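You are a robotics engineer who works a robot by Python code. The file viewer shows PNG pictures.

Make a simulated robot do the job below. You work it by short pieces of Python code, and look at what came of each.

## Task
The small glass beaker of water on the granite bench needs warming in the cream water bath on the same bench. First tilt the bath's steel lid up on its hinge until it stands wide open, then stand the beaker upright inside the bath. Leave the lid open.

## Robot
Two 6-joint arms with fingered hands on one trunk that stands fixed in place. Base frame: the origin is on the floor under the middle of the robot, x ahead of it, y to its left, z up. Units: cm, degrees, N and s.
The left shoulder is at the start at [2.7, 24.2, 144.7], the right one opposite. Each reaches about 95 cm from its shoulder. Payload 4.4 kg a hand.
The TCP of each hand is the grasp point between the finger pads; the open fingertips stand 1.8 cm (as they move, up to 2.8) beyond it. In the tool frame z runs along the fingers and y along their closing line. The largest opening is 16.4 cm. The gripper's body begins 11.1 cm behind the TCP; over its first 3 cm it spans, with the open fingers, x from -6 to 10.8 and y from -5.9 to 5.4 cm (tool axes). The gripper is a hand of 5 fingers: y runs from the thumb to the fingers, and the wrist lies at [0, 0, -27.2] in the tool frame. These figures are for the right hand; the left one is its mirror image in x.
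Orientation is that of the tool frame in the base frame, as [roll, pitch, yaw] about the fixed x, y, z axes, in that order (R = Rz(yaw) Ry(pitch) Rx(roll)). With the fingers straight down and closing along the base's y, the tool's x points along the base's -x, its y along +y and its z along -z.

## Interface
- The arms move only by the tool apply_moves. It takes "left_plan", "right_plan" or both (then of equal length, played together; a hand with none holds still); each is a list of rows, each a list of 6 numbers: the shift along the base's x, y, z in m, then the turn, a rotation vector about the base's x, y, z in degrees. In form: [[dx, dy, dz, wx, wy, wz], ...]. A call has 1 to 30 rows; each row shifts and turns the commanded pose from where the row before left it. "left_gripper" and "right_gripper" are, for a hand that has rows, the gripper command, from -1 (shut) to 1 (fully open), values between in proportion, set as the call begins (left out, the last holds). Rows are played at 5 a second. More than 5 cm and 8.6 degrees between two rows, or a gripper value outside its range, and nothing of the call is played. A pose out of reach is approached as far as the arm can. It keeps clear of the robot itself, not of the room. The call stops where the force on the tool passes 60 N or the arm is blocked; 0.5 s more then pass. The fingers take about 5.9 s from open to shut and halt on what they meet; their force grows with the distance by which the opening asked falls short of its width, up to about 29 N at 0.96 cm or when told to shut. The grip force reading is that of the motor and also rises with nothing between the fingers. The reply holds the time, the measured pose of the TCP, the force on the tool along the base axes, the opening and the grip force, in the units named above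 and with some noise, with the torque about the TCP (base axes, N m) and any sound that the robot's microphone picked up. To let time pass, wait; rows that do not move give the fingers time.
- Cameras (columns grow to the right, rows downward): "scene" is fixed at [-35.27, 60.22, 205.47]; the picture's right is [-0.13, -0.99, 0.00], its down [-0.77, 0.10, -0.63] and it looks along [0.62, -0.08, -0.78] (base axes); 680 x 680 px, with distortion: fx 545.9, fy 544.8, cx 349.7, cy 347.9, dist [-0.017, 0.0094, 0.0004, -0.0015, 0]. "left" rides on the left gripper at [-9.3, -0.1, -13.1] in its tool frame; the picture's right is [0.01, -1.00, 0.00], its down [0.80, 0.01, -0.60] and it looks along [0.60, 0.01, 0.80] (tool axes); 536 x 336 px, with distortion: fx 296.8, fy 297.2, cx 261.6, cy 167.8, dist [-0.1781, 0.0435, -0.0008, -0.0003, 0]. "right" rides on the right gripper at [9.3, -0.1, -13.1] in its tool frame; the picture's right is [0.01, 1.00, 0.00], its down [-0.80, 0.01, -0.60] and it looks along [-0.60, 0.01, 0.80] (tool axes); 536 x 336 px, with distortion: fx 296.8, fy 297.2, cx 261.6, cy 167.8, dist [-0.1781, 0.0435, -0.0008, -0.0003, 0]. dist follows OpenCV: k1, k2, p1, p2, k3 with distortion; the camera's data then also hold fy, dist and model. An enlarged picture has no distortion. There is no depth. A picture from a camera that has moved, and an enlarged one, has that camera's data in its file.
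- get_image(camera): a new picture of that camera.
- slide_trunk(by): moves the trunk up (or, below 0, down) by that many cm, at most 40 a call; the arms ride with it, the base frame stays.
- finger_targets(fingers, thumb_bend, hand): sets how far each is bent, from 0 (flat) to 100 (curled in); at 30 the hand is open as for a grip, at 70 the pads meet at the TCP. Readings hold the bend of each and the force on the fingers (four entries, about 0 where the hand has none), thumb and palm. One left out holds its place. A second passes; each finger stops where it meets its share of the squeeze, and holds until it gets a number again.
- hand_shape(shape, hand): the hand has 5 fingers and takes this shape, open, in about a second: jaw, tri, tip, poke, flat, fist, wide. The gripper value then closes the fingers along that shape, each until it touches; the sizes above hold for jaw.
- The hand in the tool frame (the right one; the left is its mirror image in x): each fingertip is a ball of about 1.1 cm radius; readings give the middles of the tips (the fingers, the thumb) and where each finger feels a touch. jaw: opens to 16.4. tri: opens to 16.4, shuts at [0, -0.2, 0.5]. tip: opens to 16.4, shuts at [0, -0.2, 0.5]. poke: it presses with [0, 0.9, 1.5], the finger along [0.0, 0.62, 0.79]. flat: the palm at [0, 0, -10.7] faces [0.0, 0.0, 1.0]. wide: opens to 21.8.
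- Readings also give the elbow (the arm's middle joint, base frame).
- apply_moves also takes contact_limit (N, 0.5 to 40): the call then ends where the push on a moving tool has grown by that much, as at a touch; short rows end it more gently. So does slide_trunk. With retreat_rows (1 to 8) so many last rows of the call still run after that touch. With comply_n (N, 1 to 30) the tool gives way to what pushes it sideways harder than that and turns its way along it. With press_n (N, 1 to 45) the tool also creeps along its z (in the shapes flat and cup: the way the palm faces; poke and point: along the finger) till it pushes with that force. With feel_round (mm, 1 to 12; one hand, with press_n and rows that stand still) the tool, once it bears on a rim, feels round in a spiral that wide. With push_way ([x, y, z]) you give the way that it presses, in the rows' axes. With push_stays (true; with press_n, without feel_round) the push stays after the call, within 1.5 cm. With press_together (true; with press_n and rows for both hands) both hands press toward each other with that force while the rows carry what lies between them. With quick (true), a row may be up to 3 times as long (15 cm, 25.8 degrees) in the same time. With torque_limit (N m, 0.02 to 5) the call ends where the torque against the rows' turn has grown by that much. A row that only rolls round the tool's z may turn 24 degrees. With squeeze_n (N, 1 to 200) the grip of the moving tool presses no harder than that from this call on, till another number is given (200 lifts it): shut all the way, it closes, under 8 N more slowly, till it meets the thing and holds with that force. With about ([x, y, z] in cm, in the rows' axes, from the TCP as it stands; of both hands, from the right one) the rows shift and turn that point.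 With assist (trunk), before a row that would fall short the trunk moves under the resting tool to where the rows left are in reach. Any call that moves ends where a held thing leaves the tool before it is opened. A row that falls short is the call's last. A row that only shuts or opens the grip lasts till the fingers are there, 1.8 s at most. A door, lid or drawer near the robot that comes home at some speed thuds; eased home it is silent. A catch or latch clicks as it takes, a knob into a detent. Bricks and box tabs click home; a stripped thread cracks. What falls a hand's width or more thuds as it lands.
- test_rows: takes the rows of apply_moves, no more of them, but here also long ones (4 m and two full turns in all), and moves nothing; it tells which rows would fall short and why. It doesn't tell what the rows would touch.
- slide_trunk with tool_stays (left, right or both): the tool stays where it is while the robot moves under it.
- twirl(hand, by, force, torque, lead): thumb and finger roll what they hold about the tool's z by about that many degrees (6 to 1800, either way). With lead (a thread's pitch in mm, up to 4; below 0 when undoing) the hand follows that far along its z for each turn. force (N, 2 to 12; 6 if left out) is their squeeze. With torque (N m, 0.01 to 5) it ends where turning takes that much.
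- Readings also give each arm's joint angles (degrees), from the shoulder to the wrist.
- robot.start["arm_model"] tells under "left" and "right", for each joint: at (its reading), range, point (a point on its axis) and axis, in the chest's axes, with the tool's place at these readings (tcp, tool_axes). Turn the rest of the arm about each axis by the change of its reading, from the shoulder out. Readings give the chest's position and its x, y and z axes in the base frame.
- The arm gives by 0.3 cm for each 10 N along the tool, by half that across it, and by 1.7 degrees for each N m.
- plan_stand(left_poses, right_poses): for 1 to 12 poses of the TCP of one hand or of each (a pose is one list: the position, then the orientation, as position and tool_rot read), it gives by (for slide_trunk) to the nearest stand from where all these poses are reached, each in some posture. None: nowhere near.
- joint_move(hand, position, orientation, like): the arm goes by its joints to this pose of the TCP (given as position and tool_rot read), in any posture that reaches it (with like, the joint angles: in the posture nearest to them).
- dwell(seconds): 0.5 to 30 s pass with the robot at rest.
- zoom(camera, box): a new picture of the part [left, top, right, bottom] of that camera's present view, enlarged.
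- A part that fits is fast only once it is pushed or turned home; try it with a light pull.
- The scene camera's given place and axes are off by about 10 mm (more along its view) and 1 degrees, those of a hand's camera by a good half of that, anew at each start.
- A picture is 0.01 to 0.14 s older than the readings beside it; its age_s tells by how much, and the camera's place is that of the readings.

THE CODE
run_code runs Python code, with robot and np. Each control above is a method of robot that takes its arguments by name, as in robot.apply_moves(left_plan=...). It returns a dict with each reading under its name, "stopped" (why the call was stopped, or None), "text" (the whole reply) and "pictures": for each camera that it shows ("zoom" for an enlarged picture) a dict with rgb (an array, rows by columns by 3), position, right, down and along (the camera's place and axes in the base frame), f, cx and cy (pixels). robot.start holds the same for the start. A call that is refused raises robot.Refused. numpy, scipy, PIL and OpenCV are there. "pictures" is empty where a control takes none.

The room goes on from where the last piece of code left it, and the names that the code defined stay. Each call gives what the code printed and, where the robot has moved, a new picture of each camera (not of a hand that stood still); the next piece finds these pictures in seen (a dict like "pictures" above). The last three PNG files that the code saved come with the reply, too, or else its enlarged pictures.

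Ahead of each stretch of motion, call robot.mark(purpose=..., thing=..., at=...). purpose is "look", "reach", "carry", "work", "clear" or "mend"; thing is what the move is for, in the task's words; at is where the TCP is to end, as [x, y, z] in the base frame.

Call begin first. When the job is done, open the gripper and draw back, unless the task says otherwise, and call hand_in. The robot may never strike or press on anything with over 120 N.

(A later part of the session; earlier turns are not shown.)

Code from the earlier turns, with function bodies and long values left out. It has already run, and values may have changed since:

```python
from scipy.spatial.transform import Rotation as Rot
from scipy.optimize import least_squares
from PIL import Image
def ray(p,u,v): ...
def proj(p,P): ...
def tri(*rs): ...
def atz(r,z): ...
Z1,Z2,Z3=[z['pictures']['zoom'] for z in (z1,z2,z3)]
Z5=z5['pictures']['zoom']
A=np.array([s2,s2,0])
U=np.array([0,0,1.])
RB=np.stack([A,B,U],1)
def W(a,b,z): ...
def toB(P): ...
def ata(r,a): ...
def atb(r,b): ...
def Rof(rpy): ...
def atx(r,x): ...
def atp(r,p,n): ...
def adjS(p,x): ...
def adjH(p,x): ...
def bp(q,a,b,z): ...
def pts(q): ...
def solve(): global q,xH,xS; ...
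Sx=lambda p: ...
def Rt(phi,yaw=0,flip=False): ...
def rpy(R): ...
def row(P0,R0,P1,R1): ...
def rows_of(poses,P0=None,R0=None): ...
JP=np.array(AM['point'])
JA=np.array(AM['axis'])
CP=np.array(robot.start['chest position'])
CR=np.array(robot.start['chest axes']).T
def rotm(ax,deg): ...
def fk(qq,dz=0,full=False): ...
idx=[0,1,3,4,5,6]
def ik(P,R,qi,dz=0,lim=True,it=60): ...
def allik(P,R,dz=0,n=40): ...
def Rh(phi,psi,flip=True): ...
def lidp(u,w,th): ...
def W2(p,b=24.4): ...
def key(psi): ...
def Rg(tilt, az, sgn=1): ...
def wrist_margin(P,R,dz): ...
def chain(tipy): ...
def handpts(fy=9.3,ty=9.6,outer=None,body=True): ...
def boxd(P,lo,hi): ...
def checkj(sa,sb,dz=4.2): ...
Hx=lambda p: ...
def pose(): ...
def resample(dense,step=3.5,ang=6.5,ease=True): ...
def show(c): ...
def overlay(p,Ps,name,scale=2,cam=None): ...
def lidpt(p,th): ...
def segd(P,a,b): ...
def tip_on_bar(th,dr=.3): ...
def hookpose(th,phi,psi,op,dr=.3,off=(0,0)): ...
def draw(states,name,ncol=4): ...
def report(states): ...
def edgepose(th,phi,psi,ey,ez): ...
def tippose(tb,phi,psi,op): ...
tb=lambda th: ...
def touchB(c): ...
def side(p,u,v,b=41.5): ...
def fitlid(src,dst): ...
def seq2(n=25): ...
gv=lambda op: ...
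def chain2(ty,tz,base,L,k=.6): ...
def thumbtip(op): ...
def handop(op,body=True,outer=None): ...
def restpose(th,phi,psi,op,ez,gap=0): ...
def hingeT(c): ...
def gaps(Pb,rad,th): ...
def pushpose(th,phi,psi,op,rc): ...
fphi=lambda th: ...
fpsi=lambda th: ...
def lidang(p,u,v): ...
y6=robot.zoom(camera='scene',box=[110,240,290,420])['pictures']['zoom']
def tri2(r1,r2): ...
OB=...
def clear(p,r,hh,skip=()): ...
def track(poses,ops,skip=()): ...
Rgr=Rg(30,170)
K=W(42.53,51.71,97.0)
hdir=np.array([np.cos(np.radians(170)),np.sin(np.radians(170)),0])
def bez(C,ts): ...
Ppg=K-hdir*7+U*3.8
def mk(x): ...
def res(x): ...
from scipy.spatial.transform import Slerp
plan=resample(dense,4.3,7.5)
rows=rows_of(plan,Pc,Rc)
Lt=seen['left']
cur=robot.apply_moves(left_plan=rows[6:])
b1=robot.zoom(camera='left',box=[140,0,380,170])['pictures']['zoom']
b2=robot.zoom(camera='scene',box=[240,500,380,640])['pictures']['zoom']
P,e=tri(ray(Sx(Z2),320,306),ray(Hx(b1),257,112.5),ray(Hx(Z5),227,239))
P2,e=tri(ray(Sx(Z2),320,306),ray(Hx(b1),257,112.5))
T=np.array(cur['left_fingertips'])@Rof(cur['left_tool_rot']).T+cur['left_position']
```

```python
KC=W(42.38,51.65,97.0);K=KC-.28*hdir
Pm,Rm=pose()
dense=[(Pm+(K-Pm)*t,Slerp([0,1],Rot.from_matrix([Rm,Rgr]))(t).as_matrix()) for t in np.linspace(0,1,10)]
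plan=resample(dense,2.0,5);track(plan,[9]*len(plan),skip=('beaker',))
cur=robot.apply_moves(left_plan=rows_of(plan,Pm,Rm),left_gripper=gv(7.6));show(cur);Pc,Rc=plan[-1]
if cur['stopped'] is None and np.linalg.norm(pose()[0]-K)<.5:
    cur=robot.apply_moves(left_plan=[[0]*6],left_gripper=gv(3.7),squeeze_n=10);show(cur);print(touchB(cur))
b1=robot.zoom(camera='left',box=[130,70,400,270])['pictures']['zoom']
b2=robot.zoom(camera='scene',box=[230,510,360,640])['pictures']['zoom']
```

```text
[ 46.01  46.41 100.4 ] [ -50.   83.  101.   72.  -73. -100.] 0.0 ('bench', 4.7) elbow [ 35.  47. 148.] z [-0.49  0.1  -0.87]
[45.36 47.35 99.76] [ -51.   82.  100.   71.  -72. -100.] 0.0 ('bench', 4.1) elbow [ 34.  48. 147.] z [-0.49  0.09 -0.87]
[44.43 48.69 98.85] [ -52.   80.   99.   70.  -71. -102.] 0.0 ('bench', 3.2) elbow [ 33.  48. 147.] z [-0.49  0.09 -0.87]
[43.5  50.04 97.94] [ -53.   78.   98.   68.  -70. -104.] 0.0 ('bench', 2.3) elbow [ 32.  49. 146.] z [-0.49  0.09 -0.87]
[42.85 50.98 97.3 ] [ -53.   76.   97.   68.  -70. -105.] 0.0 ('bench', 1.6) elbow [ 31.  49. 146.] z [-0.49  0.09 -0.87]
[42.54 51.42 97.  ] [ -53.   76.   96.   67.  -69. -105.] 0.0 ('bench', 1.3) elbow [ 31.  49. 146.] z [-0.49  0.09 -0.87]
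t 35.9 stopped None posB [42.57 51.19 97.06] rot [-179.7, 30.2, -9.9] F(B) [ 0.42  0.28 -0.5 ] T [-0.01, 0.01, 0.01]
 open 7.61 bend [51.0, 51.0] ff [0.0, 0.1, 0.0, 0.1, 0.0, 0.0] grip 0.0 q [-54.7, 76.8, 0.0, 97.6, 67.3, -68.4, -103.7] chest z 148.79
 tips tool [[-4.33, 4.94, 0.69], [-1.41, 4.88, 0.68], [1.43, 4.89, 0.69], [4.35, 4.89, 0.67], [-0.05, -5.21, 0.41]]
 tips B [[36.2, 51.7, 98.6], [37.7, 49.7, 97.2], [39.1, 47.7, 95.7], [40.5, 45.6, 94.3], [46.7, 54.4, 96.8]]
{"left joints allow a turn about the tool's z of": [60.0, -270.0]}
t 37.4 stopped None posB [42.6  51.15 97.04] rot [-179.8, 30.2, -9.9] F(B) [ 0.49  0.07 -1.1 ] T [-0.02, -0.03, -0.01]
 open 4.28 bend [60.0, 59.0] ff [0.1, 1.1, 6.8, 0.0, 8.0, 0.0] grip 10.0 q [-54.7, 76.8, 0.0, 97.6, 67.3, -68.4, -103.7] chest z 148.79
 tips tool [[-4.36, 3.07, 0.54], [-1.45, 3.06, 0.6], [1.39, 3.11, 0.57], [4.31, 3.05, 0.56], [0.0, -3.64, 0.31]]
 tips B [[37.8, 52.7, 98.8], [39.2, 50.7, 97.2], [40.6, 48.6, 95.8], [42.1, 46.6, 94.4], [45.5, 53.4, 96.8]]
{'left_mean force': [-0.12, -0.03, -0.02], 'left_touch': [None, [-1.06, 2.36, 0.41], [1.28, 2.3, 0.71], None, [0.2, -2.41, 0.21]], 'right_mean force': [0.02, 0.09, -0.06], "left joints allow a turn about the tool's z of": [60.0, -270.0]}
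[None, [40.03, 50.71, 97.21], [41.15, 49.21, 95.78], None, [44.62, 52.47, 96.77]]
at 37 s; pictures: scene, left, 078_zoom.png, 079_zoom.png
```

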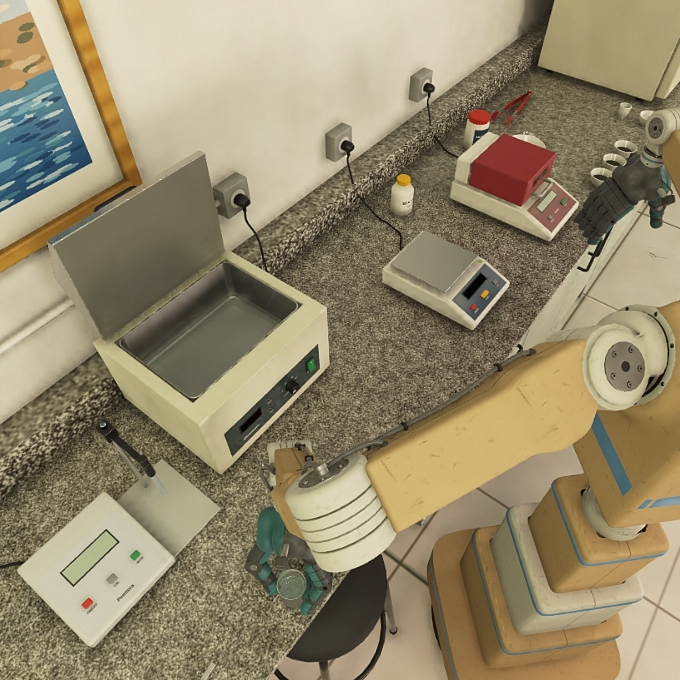

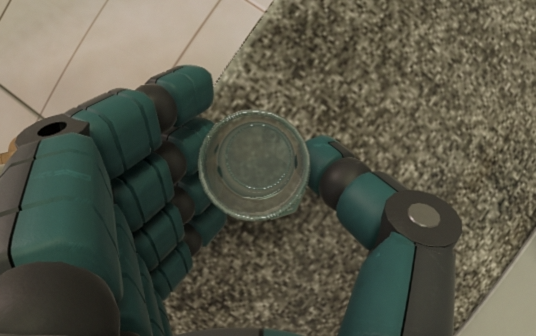

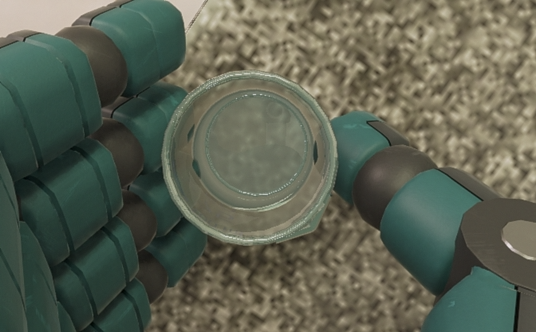

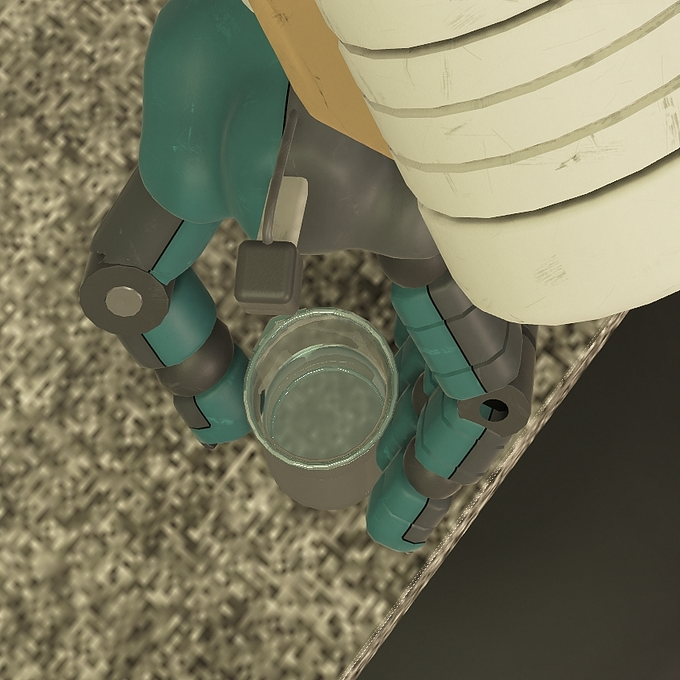

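```python
G0=b1;Pg,Rgm=pose()
rim,e=tri(ray(Sx(b2),321,388),ray(Hx(b1),250,158));print('rim',toB(rim),e)
base,e=tri(ray(Sx(b2),334,444),ray(Hx(b1),259,144));print('base',toB(base),e,toB(atz(ray(Hx(b1),259,144),92.3)))
def circ(c,r,ax=U,n=24):
    u=np.cross(ax,[1,0,0]);u/=np.linalg.norm(u);v=np.cross(ax,u)
    return [c+r*(u*np.cos(t)+v*np.sin(t)) for t in np.linspace(0,2*np.pi,n,endpoint=False)]
bk=np.array(circ(W(42.38,51.65,99),2.72)+circ(W(42.38,51.65,92.1),2.5))
overlay(b1,bk,'o1.png',2,Hx(b1));overlay(b2,bk,'o2.png',1,Sx(b2))
bkT=(bk-Pg)@Rgm
hb=np.vstack([handop(4.3)[::3],handop(4.3)[[17,35,53,71,89,-3,-2,-1]],np.c_[bkT[24::3],np.zeros(8)]])
A0=np.r_[toB(Pc),170];A1=np.r_[89,24.1,121.5,52]
def mkc(x): return [A0,A0+np.r_[x[0],x[1],4+x[2],x[3]]]+[A0+(A1-A0)*f+x[4+4*i:8+4*i] for i,f in enumerate((.33,.66))]+[A1+np.r_[-3,0,4,x[12]]]
ts=np.linspace(0,1,22)
def res(x):
    X=bez(mkc(x),ts);r=list((np.diff(X,axis=0)*[.6,.6,.6,.25]).ravel());s=np.array(cur['left_joint angles'])
    for t,v in zip(ts,X):
        p,R=W(*v[:3]),Rg(30,v[3]);w=CR.T@(p-27.2*R[:,2]-CP-[0,0,4.2])-JP[0];h=w@JA[0];rho=np.linalg.norm(w-h*JA[0])
        Pb=(hb[:,:3]@R.T+p)@RB
        r.append(3*max(0,4-(boxd(Pb,*OB['bath'])-hb[:,3]).min()));r.append(3*max(0,RHO-rho));r.append(3*max(0,min(3,25*t)-(v[2]-97)))
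    return np.array(r)
print('rho now',wrist_margin(Pc,Rc,4.2),'pregrasp',wrist_margin(Ppg,Rgr,4.2));RHO=35.2
sol=least_squares(res,np.zeros(13),max_nfev=40)
X=bez(mkc(sol.x),np.linspace(0,1,90));dense=[(W(*v[:3]),Rg(30,v[3])) for v in X]
plan=resample(dense,2.8,6);track(plan,[4.3]*len(plan),skip=('beaker',));print([clear(p,r,hb,('beaker',)) for p,r in plan]);rows=rows_of(plan,Pc,Rc);print(len(rows),robot.test_rows(left_plan=rows[:30])['text'])
```

```text
rim [42.55 51.69 98.94] [np.float64(0.061483771097140656), np.float64(0.06148377109716515)]
base [42.85 51.67 90.43] [np.float64(0.03780526047631843), np.float64(0.03780526047632329)] [42.77 51.75 92.3 ]
rho now 41.25207778259264 pregrasp 38.84150185912696
[43.18 50.97 97.43] [ -53.   77.   96.   68.  -70. -105.] 0.0 ('bench', 1.8) elbow [ 32.  49. 146.] z [-0.49  0.09 -0.87]
[44.48 50.02 98.4 ] [ -52.   79.   96.   70.  -71. -105.] 0.0 ('bench', 2.7) elbow [ 33.  48. 147.] z [-0.49  0.08 -0.87]
[46.21 48.65 99.94] [ -51.   82.   97.   74.  -71. -104.] 0.0 ('bench', 4.3) elbow [ 34.  48. 148.] z [-0.49  0.08 -0.87]
[ 47.81  47.28 101.63] [ -50.   86.   97.   78.  -72. -103.] 0.0 ('bench', 6.0) elbow [ 36.  47. 149.] z [-0.49  0.08 -0.87]
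[ 49.3   45.92 103.41] [ -50.   90.   97.   82.  -72. -102.] 0.0 ('bench', 7.8) elbow [ 38.  46. 151.] z [-0.49  0.07 -0.87]
[ 50.71  44.57 105.27] [ -50.   95.   97.   87.  -71. -102.] 0.0 ('bath', 8.2) elbow [ 39.  44. 153.] z [-0.5   0.07 -0.87]
[ 52.08  43.25 107.18] [ -52.  101.   97.   93.  -69. -102.] 0.0 ('bath', 7.5) elbow [ 41.  42. 155.] z [-0.5   0.07 -0.87]
[ 53.42  41.94 109.11] [ -57.  111.   96.  103.  -63. -104.] 0.1 ('bath', 6.8) elbow [ 44.  38. 159.] z [-0.5   0.06 -0.87]
[ 54.78  40.65 111.06] [ -46.  104.   96.   97.  -74. -102.] 0.6 ('bath', 6.4) elbow [ 42.  41. 157.] z [-0.5   0.06 -0.87]
[ 56.16  39.38 112.99] [ -47.  109.   95.  102.  -73. -103.] 1.1 ('bath', 6.7) elbow [ 43.  39. 158.] z [-0.5   0.06 -0.87]
[ 57.61  38.12 114.88] [ -51.  118.   92.  112.  -69. -106.] 0.8 ('bath', 6.4) elbow [ 45.  35. 161.] z [-0.5   0.05 -0.87]
[ 59.13  36.88 116.72] [ -40.  110.   91.  105.  -81. -105.] 0.1 ('bath', 6.3) elbow [ 44.  38. 159.] z [-0.5   0.05 -0.87]
[ 60.77  35.66 118.48] [ -26.  101.   89.   96.  -94. -104.] 0.0 ('bath', 6.0) elbow [ 43.  40. 155.] z [-0.5   0.05 -0.87]
[ 62.53  34.45 120.12] [ -15.   94.   86.   89. -105. -104.] 0.0 ('bath', 6.1) elbow [ 44.  40. 151.] z [-0.5   0.05 -0.87]
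[ 64.44  33.27 121.62] [  -5.   89.   82.   81. -114. -106.] 0.0 ('bath', 6.1) elbow [ 45.  39. 148.] z [-0.5   0.05 -0.87]
[ 66.48  32.11 122.93] [   5.   83.   77.   73. -115. -110.] 4.1 ('bath', 6.1) elbow [ 46.  37. 145.] z [-0.5   0.05 -0.87]
[ 68.67  30.98 124.02] [  15.   79.   71.   63. -115. -115.] 7.7 ('bath', 5.8) elbow [ 48.  34. 143.] z [-0.5   0.05 -0.87]
[ 70.98  29.89 124.89] [  24.   74.   64.   52. -115. -121.] 9.9 ('bath', 6.0) elbow [ 50.  31. 142.] z [-0.5   0.05 -0.87]
[ 73.38  28.84 125.51] [  33.   70.   55.   39. -115. -129.] 10.2 ('bath', 6.7) elbow [ 52.  27. 142.] z [-0.5   0.05 -0.87]
[ 75.84  27.83 125.9 ] [  43.   66.   44.   27. -115. -136.] 8.5 ('bath', 7.0) elbow [ 53.  23. 143.] z [-0.5   0.05 -0.87]
[ 78.35  26.86 126.08] [  55.   63.   27.   14. -115. -143.] 3.8 ('bath', 7.2) elbow [ 55.  18. 146.] z [-0.5   0.05 -0.87]
[ 80.87  25.92 126.05] [  56.   61.   27.   11. -115. -145.] 1.8 ('lid', 7.0) elbow [ 55.  17. 145.] z [-0.5   0.05 -0.87]
[ 83.4   25.01 125.86] [  56.   59.   27.    9. -115. -148.] 4.0 ('lid', 4.5) elbow [ 55.  16. 145.] z [-0.5   0.05 -0.87]
[ 85.17  24.39 125.63] [  57.   57.   27.    8. -115. -150.] 5.6 ('lid', 2.7) elbow [ 55.  15. 145.] z [-0.5   0.05 -0.87]
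[ 86.   24.1 125.5] [  57.   57.   27.    7. -115. -150.] 6.4 ('lid', 1.9) elbow [ 55.  15. 145.] z [-0.5   0.05 -0.87]
[('bench', 0.7), ('bench', 1.6), ('bench', 3.2), ('bench', 4.9), ('bench', 6.7), ('bath', 8.2), ('bath', 7.5), ('bath', 7.3), ('bath', 7.7), ('bath', 7.0), ('bath', 6.5), ('bath', 6.3), ('bath', 6.0), ('bath', 6.1), ('bath', 4.7), ('bath', 3.8), ('bath', 4.1), ('bath', 4.9), ('bath', 5.6), ('bath', 5.9), ('bath', 6.1), ('bath', 6.1), ('lid', 4.5), ('lid', 2.7), ('lid', 1.9)]
25 left hand would fall short: row 8, 9, 10, 18, 19, 20, 21, 22, 23, 24, 25 (row 8: the arm can't take that pose from this posture; short by 1.0 cm and 0.0 degrees; no clear posture reaches the last pose from here; it does with the tool turned by [16.0, -23.0, -11.0] degrees about the base axes; with assist the robot looks for a place from which the rows are in reach)
left fingertips at the last pose, as now bent (base frame): [[39.7, 75.2, 127.2], [42.2, 75.0, 125.7], [44.6, 74.8, 124.3], [47.1, 74.5, 122.9], [44.2, 81.5, 125.3]]
at 37 s; pictures: scene, o1.png, o2.png
```

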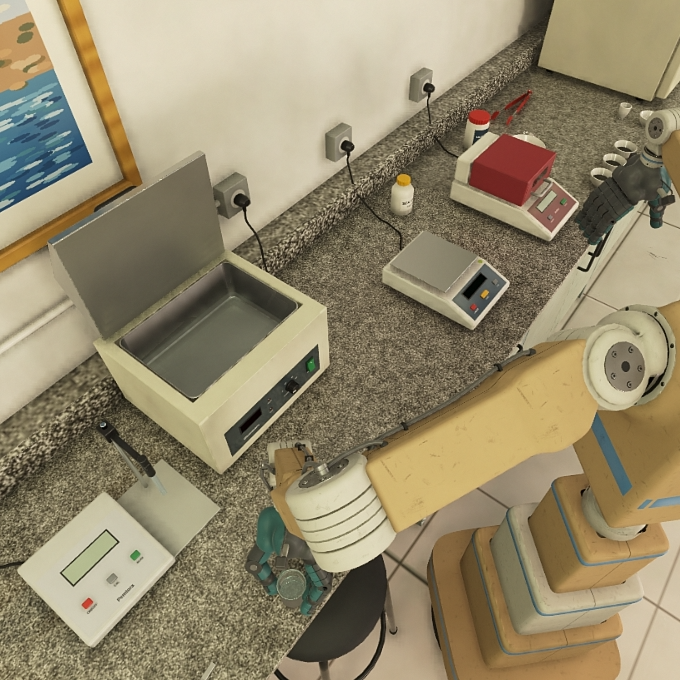

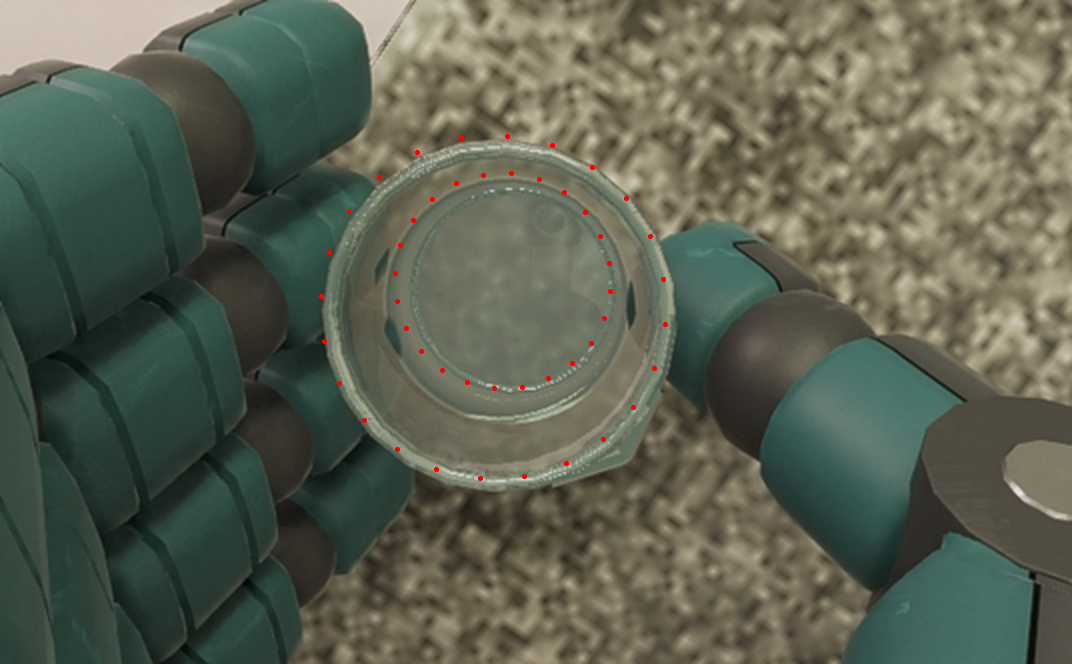

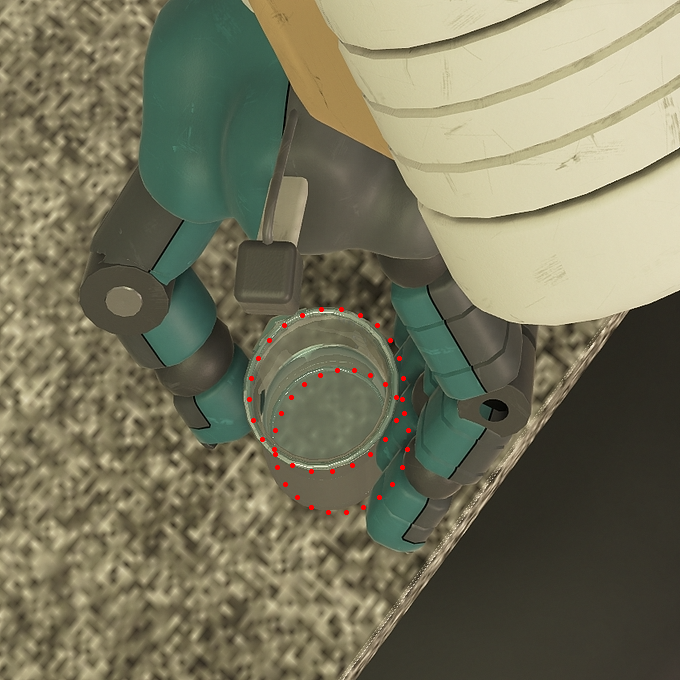

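```python
AZ=68;A1=np.r_[90,24.1,118,AZ]
def mkc(x): return [A0,A0+np.r_[x[0],x[1],4+x[2],x[3]]]+[A0+(A1-A0)*f+x[4+4*i:8+4*i] for i,f in enumerate((.33,.66))]+[A1+np.r_[-3,0,8,5],A1]
TANK=[([71.1,5.2,90],[76.1,43,115]),([100,5.2,90],[104,43,115]),([71.1,5.2,90],[104,7.8,115]),([71.1,40.4,90],[104,43,115]),OB['lid']]
def tankclear(p,R,hh):
    Pb=(hh[:,:3]@R.T+p)@RB;return min((boxd(Pb,*b)-hh[:,3]).min() for b in TANK)
ts=np.linspace(0,1,20);warm={}
def res(x):
    X=bez(mkc(x),ts);r=list((np.diff(X,axis=0)*[.6,.6,.6,.2]).ravel());s=np.array(cur['left_joint angles'])
    for i,(t,v) in enumerate(zip(ts,X)):
        p,R=W(*v[:3]),Rg(30,v[3]);w=CR.T@(p-27.2*R[:,2]-CP-[0,0,4.2])-JP[0];h=-w@JA[0];rho=np.linalg.norm(w+h*JA[0])
        r.append(3*max(0,4-tankclear(p,R,hb)));r.append(3*max(0,np.interp(h,HH,RH)-rho));r.append(3*max(0,min(3,25*t)-(v[2]-97)))
    return np.array(r)
tab=[]
for el in np.arange(10,144,4):
    s=np.array([0,86,0,el,0,0,0.]);p,R=fk(s,0);w=CR.T@(p-27.2*R[:,2]-CP)-JP[0];h=-w@JA[0];tab.append((h,np.linalg.norm(w+h*JA[0])))
HH,RH=np.array(sorted(tab)).T
sol=least_squares(res,np.r_[np.zeros(8),-5,0,10,0],max_nfev=60)
X=bez(mkc(sol.x),np.linspace(0,1,90));dense=[(W(*v[:3]),Rg(30,v[3])) for v in X]
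plan=resample(dense,2.9,6.5);track(plan,[4.3]*len(plan),skip=('beaker','bath'));print([round(tankclear(p,r,hb),1) for p,r in plan]);rows=rows_of(plan,Pc,Rc);print(len(rows),robot.test_rows(left_plan=rows[:30])['text'])
for z in(115,112,109,107):
    p=W(90,24.1,z);R=Rg(30,AZ);print(z,tankclear(p,R,handop(4.3)),tankclear(p,R,handop(8)),ik(p,R,[5,65,0,70,40,-70,140],4.2))
```

```text
[42.97 50.77 97.55] [ -53.   77.   97.   68.  -69. -105.] 0.0 ('bench', 1.9) elbow [ 32.  49. 146.] z [-0.49  0.09 -0.87]
[44.01 49.38 98.59] [ -53.   79.   99.   68.  -70. -104.] 0.0 ('bench', 2.9) elbow [ 33.  48. 147.] z [-0.49  0.11 -0.87]
[45.64 47.37 99.86] [ -52.   82.  101.   69.  -72. -103.] 0.0 ('bench', 4.2) elbow [ 34.  48. 148.] z [-0.48  0.13 -0.87]
[ 47.34  45.35 101.04] [ -49.   84.  103.   70.  -74. -103.] 0.0 ('bench', 5.4) elbow [ 35.  47. 148.] z [-0.48  0.15 -0.87]
[ 49.04  43.33 102.22] [ -46.   85.  104.   70.  -77. -103.] 0.0 ('bench', 6.6) elbow [ 37.  46. 148.] z [-0.47  0.17 -0.87]
[ 50.7   41.31 103.46] [ -43.   86.  105.   70.  -80. -104.] 0.0 ('bench', 7.8) elbow [ 37.  46. 148.] z [-0.46  0.19 -0.87]
[ 52.29  39.3  104.79] [ -39.   86.  106.   70.  -84. -105.] 0.0 ('bench', 9.1) elbow [ 38.  45. 148.] z [-0.45  0.21 -0.87]
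[ 53.8   37.31 106.25] [ -35.   86.  107.   70.  -87. -106.] 0.0 ('bench', 10.6) elbow [ 39.  45. 147.] z [-0.45  0.23 -0.87]
[ 55.22  35.37 107.85] [ -31.   86.  107.   70.  -91. -107.] 0.0 ('knob', 11.8) elbow [ 40.  44. 147.] z [-0.44  0.25 -0.87]
[ 56.55  33.48 109.59] [ -27.   86.  108.   70.  -95. -109.] 0.0 ('knob', 11.9) elbow [ 41.  43. 147.] z [-0.42  0.26 -0.87]
[ 57.81  31.69 111.48] [ -22.   86.  109.   70.  -99. -111.] 0.0 ('knob', 11.0) elbow [ 41.  43. 146.] z [-0.41  0.28 -0.87]
[ 59.02  30.   113.49] [ -18.   86.  109.   70. -102. -113.] 0.0 ('knob', 10.8) elbow [ 42.  42. 146.] z [-0.4   0.3  -0.87]
[ 60.25  28.45 115.59] [ -14.   86.  109.   70. -106. -115.] 0.0 ('knob', 11.1) elbow [ 43.  41. 146.] z [-0.38  0.32 -0.87]
[ 61.57  27.05 117.75] [ -10.   86.  109.   69. -109. -119.] 0.0 ('knob', 12.0) elbow [ 44.  40. 146.] z [-0.36  0.35 -0.87]
[ 63.09  25.84 119.89] [  -6.   86.  109.   69. -111. -123.] 0.0 ('knob', 13.5) elbow [ 44.  40. 146.] z [-0.33  0.37 -0.87]
[ 64.94  24.85 121.87] [  -3.   86.  108.   67. -113. -130.] 0.0 ('knob', 14.9) elbow [ 45.  39. 146.] z [-0.3   0.4  -0.87]
[ 67.19  24.14 123.5 ] [   0.   86.  107.   65. -113. -138.] 0.0 ('knob', 15.6) elbow [ 46.  38. 146.] z [-0.25  0.43 -0.87]
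[ 69.63  23.73 124.54] [   2.   86.  105.   62. -111. -146.] 0.0 ('knob', 16.0) elbow [ 46.  38. 146.] z [-0.2   0.46 -0.87]
[ 72.18  23.53 125.05] [   4.   86.  102.   59. -109. -155.] 0.0 ('knob', 16.2) elbow [ 46.  38. 146.] z [-0.15  0.48 -0.87]
[ 74.85  23.47 125.12] [   5.   85.   99.   57. -105. -164.] 0.0 ('knob', 16.3) elbow [ 46.  37. 146.] z [-0.09  0.49 -0.87]
[ 77.62  23.51 124.8 ] [   6.   84.   96.   54. -101. -172.] 0.3 ('knob', 16.0) elbow [ 47.  37. 145.] z [-0.04  0.5  -0.87]
[ 80.43  23.6  124.13] [   7.   82.   92.   52.  -97. -172.] 3.5 ('lid', 15.5) elbow [ 47.  37. 144.] z [ 0.02  0.5  -0.87]
[ 83.14  23.74 123.15] [   8.   80.   87.   50.  -92. -172.] 6.7 ('lid', 13.3) elbow [ 47.  36. 143.] z [ 0.07  0.5  -0.87]
[ 85.74  23.88 121.89] [  10.   77.   82.   48.  -88. -172.] 9.8 ('lid', 11.2) elbow [ 47.  35. 142.] z [ 0.12  0.49 -0.87]
[ 88.13  24.02 120.28] [  12.   74.   76.   46.  -83. -172.] 12.8 ('lid', 8.7) elbow [ 48.  34. 140.] z [ 0.16  0.47 -0.87]
[ 89.53  24.09 118.83] [  14.   72.   72.   45.  -80. -172.] 14.6 ('lid', 7.3) elbow [ 48.  33. 139.] z [ 0.18  0.47 -0.87]
[ 90.   24.1 118. ] [  14.   71.   70.   44.  -79. -172.] 15.2 ('lid', 6.8) elbow [ 48.  33. 139.] z [ 0.19  0.46 -0.87]
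[np.float64(15.9), np.float64(15.4), np.float64(14.1), np.float64(12.7), np.float64(11.4), np.float64(10.1), np.float64(9.0), np.float64(8.3), np.float64(7.3), np.float64(6.0), np.float64(4.9), np.float64(4.5), np.float64(4.4), np.float64(4.4), np.float64(5.0), np.float64(4.0), np.float64(3.7), np.float64(4.6), np.float64(5.1), np.float64(5.2), np.float64(4.9), np.float64(4.8), np.float64(4.8), np.float64(5.4), np.float64(6.2), np.float64(6.5), np.float64(6.5)]
27 left hand would fall short: row 22, 23, 24, 25, 26, 27 (row 22: joint 6 at its end (1 is at the shoulder); short by 2.9 cm and 6.0 degrees; another posture of the arm reaches the last pose; with assist the robot looks for a place from which the rows are in reach)
left fingertips at the last pose, as now bent (base frame): [[45.5, 85.7, 119.7], [44.5, 83.3, 118.2], [43.6, 81.1, 116.8], [42.7, 78.8, 115.4], [50.2, 79.6, 117.8]]
115 4.723658296591296 4.445515227187299 (array([ 13.99,  68.14,   0.  ,  68.58,  41.46, -76.62, 144.07]), np.float64(4.089284875326712e-05))
112 3.717054621054126 3.4329275208462104 (array([ 13.78,  65.19,   0.  ,  66.48,  38.92, -74.1 , 143.59]), np.float64(1.0158564932605108e-05))
109 2.1511918493712026 2.1511918493712026 (array([ 13.91,  62.23,   0.  ,  63.81,  36.39, -71.34, 142.9 ]), np.float64(6.5803001945709e-06))
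107 1.2513352554767676 1.2513352554767676 (array([ 14.19,  60.26,   0.  ,  61.67,  34.75, -69.35, 142.33]), np.float64(1.634835436276359e-05))
at 37 s; pictures: scene
```

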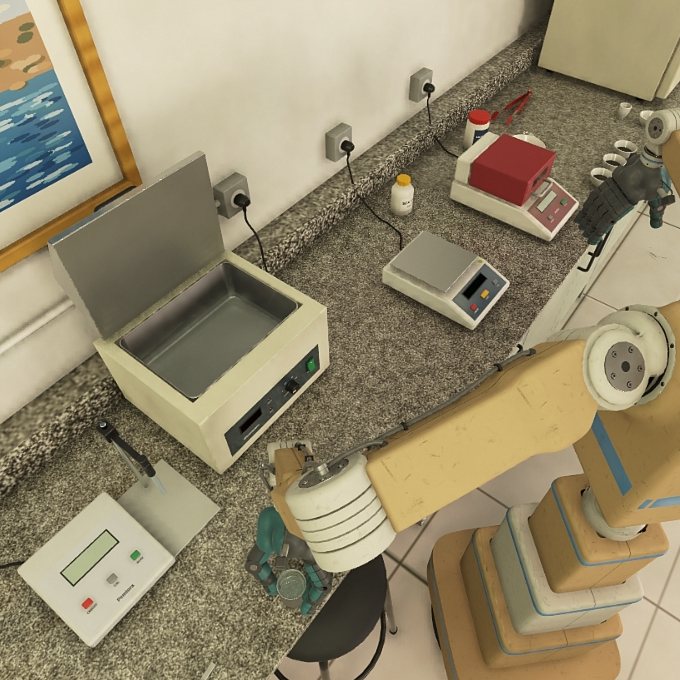

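```python
h7=handop(7);out=[]
for dz in(4.2,0,-5):
  best=[]
  for az in(100,105,110,115,120,125):
    R=Rg(30,az)
    for a in(85,86.5,88,89.5):
      for b in(21,24,27,30,33):
        c=tankclear(W(a,b,108.3),R,h7)
        if c<.8: continue
        s=np.array([25,62,0,45,20,-88,-165.]);ok=True;ss=[]
        for z in(121,114,107.5):
            s,e=ik(W(a,b,z),R,s,dz,lim=False,it=25);ss.append(s.copy());ok&=e<.05
        if ok: best.append((round(min(x[6] for x in ss)),az,a,b,round(float(c),1),np.round(ss[-1][idx]).tolist()))
  best.sort(reverse=True);print('dz',dz)
  for x in best[:14]:print('  ',x)
```

```text
dz 4.2
   (-177, 125, 86.5, 21, 1.1, [45.0, 48.0, 26.0, 7.0, -88.0, -174.0])
   (-178, 125, 86.5, 24, 1.1, [42.0, 50.0, 28.0, 10.0, -88.0, -175.0])
   (-179, 125, 86.5, 27, 1.1, [39.0, 52.0, 29.0, 12.0, -87.0, -177.0])
   (-180, 125, 86.5, 30, 1.1, [38.0, 55.0, 29.0, 14.0, -85.0, -178.0])
   (-182, 125, 86.5, 33, 1.1, [36.0, 57.0, 27.0, 16.0, -83.0, -180.0])
   (-182, 120, 88, 21, 1.2, [47.0, 48.0, 22.0, 6.0, -83.0, -179.0])
   (-183, 120, 88, 24, 2.1, [44.0, 50.0, 25.0, 9.0, -83.0, -180.0])
   (-184, 120, 88, 27, 2.1, [41.0, 52.0, 26.0, 11.0, -82.0, -182.0])
   (-185, 120, 88, 30, 2.1, [40.0, 55.0, 25.0, 13.0, -81.0, -184.0])
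   (-185, 115, 88, 24, 1.8, [38.0, 51.0, 35.0, 12.0, -86.0, -183.0])
   (-185, 115, 88, 21, 1.1, [41.0, 49.0, 34.0, 9.0, -86.0, -181.0])
   (-186, 115, 88, 27, 1.8, [35.0, 53.0, 36.0, 14.0, -85.0, -184.0])
   (-187, 120, 88, 33, 1.2, [39.0, 56.0, 23.0, 15.0, -78.0, -186.0])
   (-187, 115, 89.5, 21, 1.1, [51.0, 48.0, 15.0, 4.0, -77.0, -184.0])
dz 0
   (-179, 125, 86.5, 21, 1.1, [43.0, 50.0, 35.0, 9.0, -96.0, -174.0])
   (-180, 125, 86.5, 24, 1.1, [40.0, 53.0, 37.0, 12.0, -95.0, -175.0])
   (-181, 125, 88, 21, 1.3, [52.0, 50.0, 20.0, 5.0, -88.0, -177.0])
   (-181, 125, 86.5, 27, 1.1, [38.0, 55.0, 38.0, 14.0, -94.0, -177.0])
   (-182, 125, 88, 24, 2.6, [48.0, 52.0, 24.0, 7.0, -88.0, -178.0])
   (-182, 125, 86.5, 30, 1.1, [35.0, 58.0, 37.0, 17.0, -92.0, -178.0])
   (-183, 125, 86.5, 33, 1.1, [34.0, 60.0, 36.0, 19.0, -90.0, -180.0])
   (-184, 125, 88, 27, 2.6, [45.0, 54.0, 25.0, 10.0, -88.0, -180.0])
   (-184, 120, 88, 21, 1.2, [44.0, 50.0, 33.0, 8.0, -92.0, -179.0])
   (-185, 125, 88, 30, 2.6, [44.0, 56.0, 24.0, 12.0, -86.0, -181.0])
   (-185, 120, 88, 24, 2.1, [41.0, 53.0, 35.0, 11.0, -91.0, -180.0])
   (-186, 120, 89.5, 21, 1.2, [57.0, 49.0, 10.0, 2.0, -80.0, -182.0])
   (-186, 120, 88, 27, 2.1, [39.0, 55.0, 35.0, 14.0, -90.0, -182.0])
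   (-186, 115, 88, 21, 1.1, [40.0, 51.0, 41.0, 11.0, -93.0, -182.0])
dz -5
   (-182, 125, 86.5, 21, 1.1, [44.0, 53.0, 42.0, 11.0, -102.0, -175.0])
   (-183, 125, 86.5, 24, 1.1, [41.0, 56.0, 43.0, 13.0, -102.0, -176.0])
   (-184, 125, 88, 21, 1.3, [50.0, 52.0, 31.0, 7.0, -97.0, -178.0])
   (-184, 125, 86.5, 27, 1.1, [38.0, 59.0, 43.0, 16.0, -100.0, -178.0])
   (-185, 125, 88, 24, 2.6, [47.0, 55.0, 33.0, 10.0, -97.0, -179.0])
   (-185, 125, 86.5, 30, 1.1, [36.0, 61.0, 43.0, 19.0, -99.0, -179.0])
   (-187, 125, 88, 27, 2.6, [44.0, 57.0, 34.0, 12.0, -96.0, -180.0])
   (-187, 125, 86.5, 33, 1.1, [34.0, 63.0, 42.0, 21.0, -96.0, -180.0])
   (-187, 120, 88, 21, 1.2, [44.0, 53.0, 40.0, 10.0, -99.0, -180.0])
   (-188, 125, 88, 30, 2.6, [42.0, 60.0, 33.0, 14.0, -94.0, -182.0])
   (-188, 120, 88, 24, 2.1, [42.0, 56.0, 41.0, 13.0, -98.0, -181.0])
   (-189, 125, 89.5, 27, 2.2, [58.0, 56.0, 11.0, 3.0, -84.0, -184.0])
   (-189, 120, 89.5, 21, 1.2, [51.0, 52.0, 28.0, 6.0, -93.0, -183.0])
   (-189, 120, 88, 27, 2.1, [39.0, 58.0, 41.0, 16.0, -97.0, -183.0])
at 37 s; pictures: none, as the robot has not moved
```

```python
AZ=405;A1=np.r_[91,23,118,AZ]
for a in(90,91,92):print(a,[round(tankclear(W(a,23,z),Rg(30,AZ),h7),1) for z in(124,118,109,107)],ik(W(a,23,107.5),Rg(30,AZ),[5,65,0,70,40,-70,120],4.2))
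def mkc(x): return [A0,A0+np.r_[x[0],x[1]-4,5+x[2],25+x[3]]]+[A0+(A1-A0)*f+x[4+4*i:8+4*i] for i,f in enumerate((.33,.66))]+[A1+np.r_[-4,-2+x[12],8,-15+x[13]],A1]
ts=np.linspace(0,1,26)
tab=[]
for el in np.arange(10,144,4):
    s=np.array([0,87,0,el,0,0,0.]);p,R=fk(s,0);w=CR.T@(p-27.2*R[:,2]-CP)-JP[0];h=-w@JA[0];tab.append((h,np.linalg.norm(w+h*JA[0])))
HH,RH=np.array(sorted(tab)).T
def res(x):
    X=bez(mkc(x),ts);r=list((np.diff(X,axis=0)*[.7,.7,.7,.2]).ravel())
    for i,(t,v) in enumerate(zip(ts,X)):
        p,R=W(*v[:3]),Rg(30,v[3]);w=CR.T@(p-27.2*R[:,2]-CP-[0,0,4.2])-JP[0];h=-w@JA[0];rho=np.linalg.norm(w+h*JA[0])
        r.append(3*max(0,4.3-tankclear(p,R,hb)));r.append(3*max(0,np.interp(h,HH,RH)-rho));r.append(3*max(0,min(3,25*t)-(v[2]-97)))
    return np.array(r)
sol=least_squares(res,np.r_[np.zeros(4),-10,-20,0,0,-15,-25,15,0,0,0],max_nfev=80)
X=bez(mkc(sol.x),np.linspace(0,1,120));dense=[(W(*v[:3]),Rg(30,v[3])) for v in X]
plan=resample(dense,3.6,8.4);track(plan,[4.3]*len(plan),skip=('beaker','bath'));print([float(round(tankclear(p,r,hb),1)) for p,r in plan]);rows=rows_of(plan,Pc,Rc);print(len(rows),'length',np.linalg.norm(np.diff(X[:,:3],axis=0),axis=1).sum())
print(robot.test_rows(left_plan=rows_of(resample(dense,5,12,False),Pc,Rc))['text'])
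```

```text
90 [np.float64(5.3), np.float64(5.3), np.float64(2.8), np.float64(2.0)] (array([  7.62,  65.12,   0.  ,  64.22,  50.87, -59.08, 118.16]), np.float64(4.251577113799858e-05))
91 [np.float64(4.3), np.float64(4.3), np.float64(3.6), np.float64(2.9)] (array([ 10.24,  64.25,   0.  ,  60.78,  50.49, -59.03, 115.68]), np.float64(6.628862032502865e-05))
92 [np.float64(3.3), np.float64(3.3), np.float64(2.8), np.float64(2.8)] (array([ 12.98,  63.4 ,   0.  ,  57.09,  50.06, -58.85, 113.11]), np.float64(0.0001200167361966017))
[43.46 50.74 97.15] [ -51.   76.   95.   68.  -71. -105.] 0.0 ('bench', 1.5) elbow [ 32.  49. 145.] z [-0.49  0.07 -0.87]
[45.3  49.23 97.74] [ -47.   76.   93.   71.  -75. -104.] 0.0 ('bench', 2.1) elbow [ 33.  48. 144.] z [-0.5   0.05 -0.87]
[47.63 47.01 99.09] [ -43.   77.   91.   74.  -79. -102.] 0.0 ('bench', 3.4) elbow [ 34.  47. 144.] z [-0.5   0.02 -0.87]
[ 49.67  44.78 100.86] [-39.  79.  90.  78. -83. -99.] 0.0 ('bench', 5.2) elbow [ 36.  46. 144.] z [-0.5  -0.01 -0.87]
[ 51.49  42.61 102.91] [-35.  81.  89.  82. -86. -97.] 0.0 ('bench', 7.3) elbow [ 37.  46. 145.] z [-0.5  -0.05 -0.87]
[ 53.15  40.5  105.17] [-32.  83.  88.  85. -89. -94.] 0.0 ('bench', 9.5) elbow [ 39.  45. 145.] z [-0.49 -0.08 -0.87]
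[ 54.7   38.48 107.56] [-29.  85.  86.  89. -93. -90.] 0.0 ('bench', 11.9) elbow [ 40.  44. 146.] z [-0.49 -0.11 -0.87]
[ 56.2   36.53 110.06] [-25.  86.  84.  92. -96. -87.] 0.0 ('knob', 11.7) elbow [ 41.  43. 147.] z [-0.48 -0.15 -0.87]
[ 57.69  34.68 112.63] [ -21.   87.   82.   95. -100.  -83.] 0.0 ('knob', 10.8) elbow [ 42.  42. 147.] z [-0.46 -0.19 -0.87]
[ 59.23  32.94 115.25] [ -16.   88.   78.   98. -104.  -78.] 0.0 ('knob', 10.4) elbow [ 43.  41. 147.] z [-0.44 -0.24 -0.87]
[ 60.9   31.33 117.84] [ -10.   87.   73.   99. -109.  -72.] 0.0 ('knob', 10.7) elbow [ 44.  40. 147.] z [-0.4  -0.3  -0.87]
[ 62.52  30.09 120.  ] [  -5.   87.   68.  100. -112.  -66.] 0.0 ('knob', 11.8) elbow [ 45.  39. 147.] z [-0.35 -0.35 -0.87]
[ 64.07  29.18 121.66] [   0.   86.   63.  101. -115.  -61.] 0.0 ('knob', 13.0) elbow [ 46.  38. 146.] z [-0.3  -0.4  -0.87]
[ 65.58  28.52 122.9 ] [   4.   85.   58.  101. -115.  -55.] 0.7 ('knob', 14.2) elbow [ 46.  38. 146.] z [-0.24 -0.44 -0.87]
[ 67.07  28.03 123.79] [   7.   85.   54.  101. -115.  -50.] 1.0 ('knob', 15.1) elbow [ 47.  37. 146.] z [-0.17 -0.47 -0.87]
[ 68.58  27.67 124.41] [  10.   85.   49.  101. -115.  -44.] 0.7 ('lid', 15.7) elbow [ 47.  36. 146.] z [-0.11 -0.49 -0.87]
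[ 70.11  27.38 124.79] [  12.   84.   46.  101. -115.  -39.] 0.0 ('lid', 15.5) elbow [ 48.  36. 146.] z [-0.04 -0.5  -0.87]
[ 71.66  27.13 124.97] [  14.   84.   43.  101. -113.  -33.] 0.0 ('lid', 15.4) elbow [ 48.  35. 146.] z [ 0.04 -0.5  -0.87]
[ 73.23  26.9  124.99] [  15.   84.   40.  103. -110.  -27.] 0.0 ('lid', 15.4) elbow [ 48.  35. 146.] z [ 0.11 -0.49 -0.87]
[ 74.83  26.66 124.88] [  14.   84.   39.  104. -107.  -20.] 0.0 ('lid', 15.3) elbow [ 48.  35. 146.] z [ 0.17 -0.47 -0.87]
[ 76.44  26.4  124.67] [  13.   85.   40.  106. -102.  -13.] 0.0 ('lid', 14.8) elbow [ 48.  36. 147.] z [ 0.24 -0.44 -0.87]
[ 78.04  26.11 124.37] [ 11.  85.  41. 109. -97.  -6.] 0.0 ('lid', 14.0) elbow [ 47.  36. 147.] z [ 0.3  -0.4  -0.87]
[ 79.63  25.78 124.01] [  8.  86.  43. 111. -92.   2.] 0.0 ('lid', 13.2) elbow [ 47.  37. 147.] z [ 0.35 -0.35 -0.87]
[ 81.18  25.42 123.59] [  6.  86.  46. 113. -86.  10.] 0.0 ('lid', 11.6) elbow [ 47.  37. 147.] z [ 0.4  -0.3  -0.87]
[ 82.67  25.04 123.15] [  3.  87.  49. 114. -80.  19.] 0.0 ('lid', 10.2) elbow [ 46.  38. 147.] z [ 0.44 -0.24 -0.87]
[ 84.08  24.64 122.67] [  1.  87.  52. 114. -73.  28.] 0.0 ('lid', 9.0) elbow [ 46.  38. 147.] z [ 0.47 -0.18 -0.87]
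[ 85.39  24.24 122.18] [ -1.  87.  56. 112. -68.  38.] 0.0 ('lid', 8.0) elbow [ 45.  39. 147.] z [ 0.49 -0.11 -0.87]
[ 86.59  23.87 121.66] [ -2.  87.  59. 108. -63.  49.] 0.0 ('lid', 6.9) elbow [ 45.  39. 147.] z [ 0.5  -0.04 -0.87]
[ 87.65  23.54 121.12] [ -2.  87.  62. 102. -60.  61.] 0.0 ('lid', 6.1) elbow [ 45.  39. 147.] z [ 0.5   0.03 -0.87]
[ 88.58  23.27 120.56] [ -1.  85.  65.  94. -58.  74.] 0.0 ('lid', 5.4) elbow [ 45.  39. 146.] z [ 0.49  0.1  -0.87]
[ 89.38  23.07 119.97] [  1.  84.  67.  85. -58.  87.] 0.0 ('lid', 5.0) elbow [ 46.  38. 145.] z [ 0.47  0.17 -0.87]
[ 90.04  22.96 119.35] [  3.  81.  68.  76. -60.  99.] 0.0 ('lid', 4.5) elbow [ 46.  37. 144.] z [ 0.44  0.24 -0.87]
[ 90.58  22.93 118.7 ] [  6.  79.  69.  68. -63. 110.] 0.0 ('lid', 4.3) elbow [ 46.  37. 142.] z [ 0.4   0.3  -0.87]
[ 90.88  22.97 118.23] [  8.  77.  69.  62. -65. 117.] 0.0 ('lid', 4.3) elbow [ 47.  36. 141.] z [ 0.37  0.34 -0.87]
[ 91.  23. 118.] [  9.  76.  69.  59. -67. 120.] 0.0 ('lid', 4.3) elbow [ 47.  35. 141.] z [ 0.35  0.35 -0.87]
[14.9, 12.8, 10.5, 8.1, 6.0, 4.3, 4.0, 5.3, 6.9, 6.4, 5.5, 4.5, 4.0, 4.2, 4.4, 4.5, 4.9, 5.0, 5.0, 4.9, 4.7, 4.4, 4.2, 4.5, 5.3, 6.3, 7.3, 7.0, 6.2, 5.5, 5.0, 4.5, 4.3, 4.3, 4.3]
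35 length 70.96506214752819
every row is in reach
left fingertips at the last pose, as now bent (base frame): [[48.9, 85.7, 119.7], [47.2, 84.0, 118.2], [45.5, 82.2, 116.8], [43.7, 80.5, 115.4], [50.9, 78.2, 117.8]]
at 37 s; pictures: scene
```

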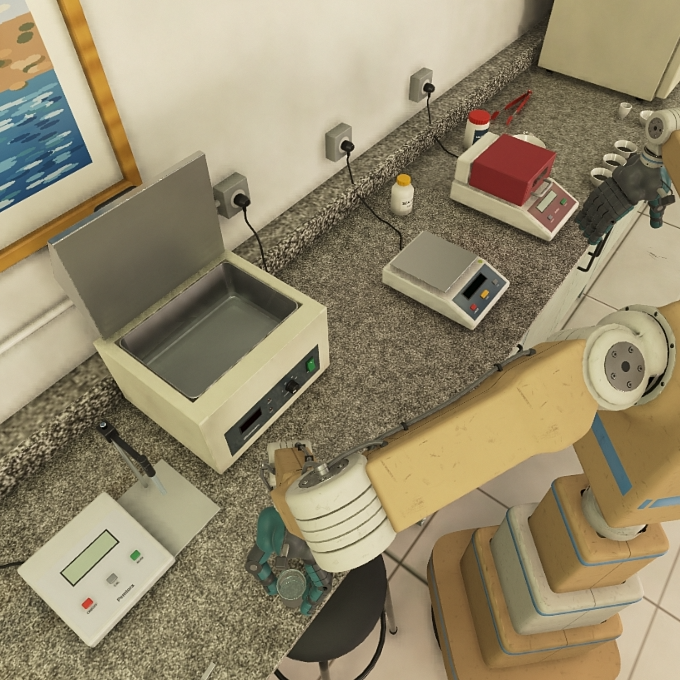

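```python
A0=np.r_[toB(Pc)+[.3,-.2,1.8],171]
def mkc(x): return [A0,A0+np.r_[x[0],x[1],3,x[3]]]+[A0+(A1-A0)*f+x[4+4*i:8+4*i] for i,f in enumerate((.33,.66))]+[A1+np.r_[-4,-2+x[12],8,-15+x[13]],A1]
res0=res
def res1(x):
    r=list(res0(x));X=bez(mkc(x),ts);s=np.array(cur['left_joint angles'])
    for i,v in enumerate(X[:17]):
        s,e=ik(W(*v[:3]),Rg(30,v[3]),s,4.2,lim=False,it=5);r.append(.7*max(0,-s[5]-110))
    return np.array(r+[.3*(x[0]-4),.3*(x[1]+3),.1*(x[3]-10)])
x0=sol.x.copy();x0[:4]=[4,-3,0,10]
sol2=least_squares(res1,x0,max_nfev=20,diff_step=None,x_scale=np.array([1,1,1,4]*3+[1,4.]))
X=bez(mkc(sol2.x),np.linspace(0,1,120));dense=[(W(*v[:3]),Rg(30,v[3])) for v in X]
plan=[(Pc+U*.4,Rc),(Pc+U*1.0+A*.05,Rc),dense[0]]+resample(dense,3.4,8.3)
track(plan,[4.3]*len(plan),skip=('beaker','bath'));print([float(round(tankclear(p,r,hb),1)) for p,r in plan]);rows=rows_of(plan,Pc,Rc);print(len(rows),'length',np.linalg.norm(np.diff(X[:,:3],axis=0),axis=1).sum(),np.linalg.norm(np.array(rows)[:,3:],axis=1).max())
print(robot.test_rows(left_plan=rows_of(resample(dense,5,12,False),Pc,Rc))['text'])
```

```text
[42.54 51.42 97.4 ] [ -54.   77.   97.   68.  -69. -105.] 0.0 ('bench', 1.7) elbow [ 31.  49. 146.] z [-0.49  0.09 -0.87]
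[42.59 51.42 98.  ] [ -55.   79.   97.   69.  -67. -104.] 0.0 ('bench', 2.3) elbow [ 32.  49. 147.] z [-0.49  0.09 -0.87]
[42.84 51.22 98.8 ] [ -57.   81.   98.   72.  -66. -103.] 0.0 ('bench', 3.1) elbow [ 33.  48. 148.] z [-0.49  0.08 -0.87]
[43.76 51.   99.25] [ -55.   82.   96.   75.  -67. -103.] 0.0 ('bench', 3.6) elbow [ 33.  48. 149.] z [-0.5   0.06 -0.87]
[ 45.15  50.87 100.22] [ -53.   84.   92.   81.  -69. -103.] 0.0 ('bench', 4.6) elbow [ 35.  48. 149.] z [-0.5   0.01 -0.87]
[ 46.66  50.89 101.63] [ -52.   85.   87.   89.  -71. -103.] 0.0 ('bench', 6.0) elbow [ 36.  47. 149.] z [-0.5  -0.06 -0.87]
[ 47.98  50.96 103.07] [ -50.   86.   81.   96.  -74. -102.] 0.0 ('bench', 7.4) elbow [ 36.  47. 149.] z [-0.48 -0.13 -0.87]
[ 49.23  51.02 104.56] [ -48.   87.   75.  101.  -77. -101.] 0.0 ('stand', 7.5) elbow [ 37.  46. 149.] z [-0.46 -0.2  -0.87]
[ 50.45  51.04 106.09] [-46.  87.  70. 105. -81. -99.] 0.0 ('stand', 6.2) elbow [ 37.  46. 149.] z [-0.43 -0.26 -0.87]
[ 51.69  51.   107.66] [-43.  87.  64. 109. -85. -97.] 0.0 ('stand', 5.3) elbow [ 38.  46. 149.] z [-0.38 -0.32 -0.87]
[ 52.96  50.87 109.29] [-40.  87.  58. 112. -90. -94.] 0.0 ('stand', 4.6) elbow [ 38.  45. 148.] z [-0.34 -0.37 -0.87]
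[ 54.29  50.64 110.97] [-37.  87.  52. 114. -94. -90.] 0.0 ('stand', 4.0) elbow [ 39.  45. 148.] z [-0.28 -0.41 -0.87]
[ 55.71  50.28 112.7 ] [-33.  87.  46. 115. -98. -86.] 0.0 ('stand', 3.3) elbow [ 40.  44. 147.] z [-0.22 -0.45 -0.87]
[ 57.25  49.75 114.49] [ -29.   87.   40.  116. -102.  -81.] 0.0 ('stand', 2.6) elbow [ 40.  44. 147.] z [-0.15 -0.48 -0.87]
[ 58.95  49.03 116.33] [ -24.   87.   34.  116. -105.  -76.] 0.0 ('stand', 2.6) elbow [ 41.  43. 147.] z [-0.09 -0.49 -0.87]
[ 60.87  48.04 118.21] [ -18.   87.   29.  115. -108.  -69.] 0.0 ('stand', 2.6) elbow [ 42.  42. 147.] z [-0.02 -0.5  -0.87]
[ 63.07  46.73 120.1 ] [ -12.   87.   24.  113. -110.  -62.] 0.0 ('stand', 3.5) elbow [ 44.  41. 147.] z [ 0.05 -0.5  -0.87]
[ 65.43  45.16 121.81] [  -6.   88.   21.  111. -111.  -55.] 0.0 ('stand', 4.5) elbow [ 45.  40. 147.] z [ 0.12 -0.49 -0.87]
[ 67.87  43.41 123.21] [   1.   88.   18.  108. -112.  -48.] 0.0 ('stand', 5.8) elbow [ 46.  38. 148.] z [ 0.18 -0.47 -0.87]
[ 70.37  41.52 124.29] [   8.   88.   16.  104. -111.  -41.] 0.0 ('stand', 7.3) elbow [ 47.  37. 148.] z [ 0.22 -0.45 -0.87]
[ 72.92  39.53 125.03] [  14.   87.   15.  101. -109.  -34.] 0.0 ('stand', 8.9) elbow [ 48.  36. 148.] z [ 0.27 -0.42 -0.87]
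[ 75.5   37.49 125.4 ] [  17.   87.   16.  101. -106.  -25.] 0.0 ('stand', 10.3) elbow [ 48.  35. 148.] z [ 0.31 -0.39 -0.87]
[ 78.1   35.44 125.41] [  16.   87.   21.  103. -102.  -15.] 0.0 ('stand', 11.5) elbow [ 48.  35. 148.] z [ 0.36 -0.35 -0.87]
[ 80.63  33.42 125.06] [ 13.  86.  27. 108. -95.  -3.] 0.0 ('lid', 12.2) elbow [ 48.  36. 148.] z [ 0.4  -0.3  -0.87]
[ 82.76  31.71 124.46] [  9.  87.  34. 111. -88.   8.] 0.0 ('lid', 10.1) elbow [ 47.  37. 147.] z [ 0.44 -0.24 -0.87]
[ 84.5   30.28 123.76] [  5.  87.  40. 113. -80.  19.] 0.0 ('lid', 8.6) elbow [ 46.  38. 147.] z [ 0.47 -0.17 -0.87]
[ 85.94  29.05 123.01] [  1.  87.  46. 113. -73.  30.] 0.0 ('lid', 7.4) elbow [ 46.  38. 147.] z [ 0.49 -0.1  -0.87]
[ 87.13  27.98 122.25] [ -1.  88.  52. 111. -66.  42.] 0.0 ('lid', 6.4) elbow [ 45.  39. 147.] z [ 0.5  -0.03 -0.87]
[ 88.11  27.01 121.49] [ -2.  87.  56. 106. -61.  55.] 0.0 ('lid', 5.6) elbow [ 45.  39. 147.] z [ 0.5   0.04 -0.87]
[ 88.93  26.13 120.75] [ -2.  86.  61.  98. -58.  69.] 0.0 ('lid', 5.1) elbow [ 45.  39. 146.] z [ 0.49  0.11 -0.87]
[ 89.61  25.3  120.03] [ -1.  85.  64.  89. -57.  83.] 0.0 ('lid', 4.7) elbow [ 45.  39. 146.] z [ 0.47  0.17 -0.87]
[ 90.17  24.51 119.34] [  2.  82.  66.  79. -59.  97.] 0.0 ('lid', 4.4) elbow [ 46.  38. 144.] z [ 0.44  0.24 -0.87]
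[ 90.63  23.76 118.66] [  5.  79.  68.  69. -62. 109.] 0.0 ('lid', 4.3) elbow [ 46.  37. 143.] z [ 0.4   0.3  -0.87]
[ 90.89  23.24 118.21] [  8.  77.  69.  62. -65. 116.] 0.0 ('lid', 4.3) elbow [ 47.  36. 141.] z [ 0.37  0.34 -0.87]
[ 91.  23. 118.] [  9.  76.  69.  59. -67. 120.] 0.0 ('lid', 4.3) elbow [ 47.  35. 141.] z [ 0.35  0.35 -0.87]
[16.1, 16.2, 16.1, 14.9, 13.0, 11.3, 10.3, 10.2, 10.5, 9.3, 8.5, 7.8, 6.8, 5.8, 5.5, 5.0, 4.7, 4.2, 3.5, 4.4, 5.1, 5.4, 5.5, 5.5, 6.3, 7.2, 7.4, 6.5, 5.7, 5.2, 4.7, 4.4, 4.3, 4.3, 4.3]
35 length 70.01529288702635 8.092157598042977
every row is in reach
left fingertips at the last pose, as now bent (base frame): [[49.0, 85.7, 119.7], [47.2, 83.9, 118.2], [45.5, 82.2, 116.8], [43.7, 80.5, 115.4], [51.0, 78.2, 117.8]]
at 37 s; pictures: scene
```

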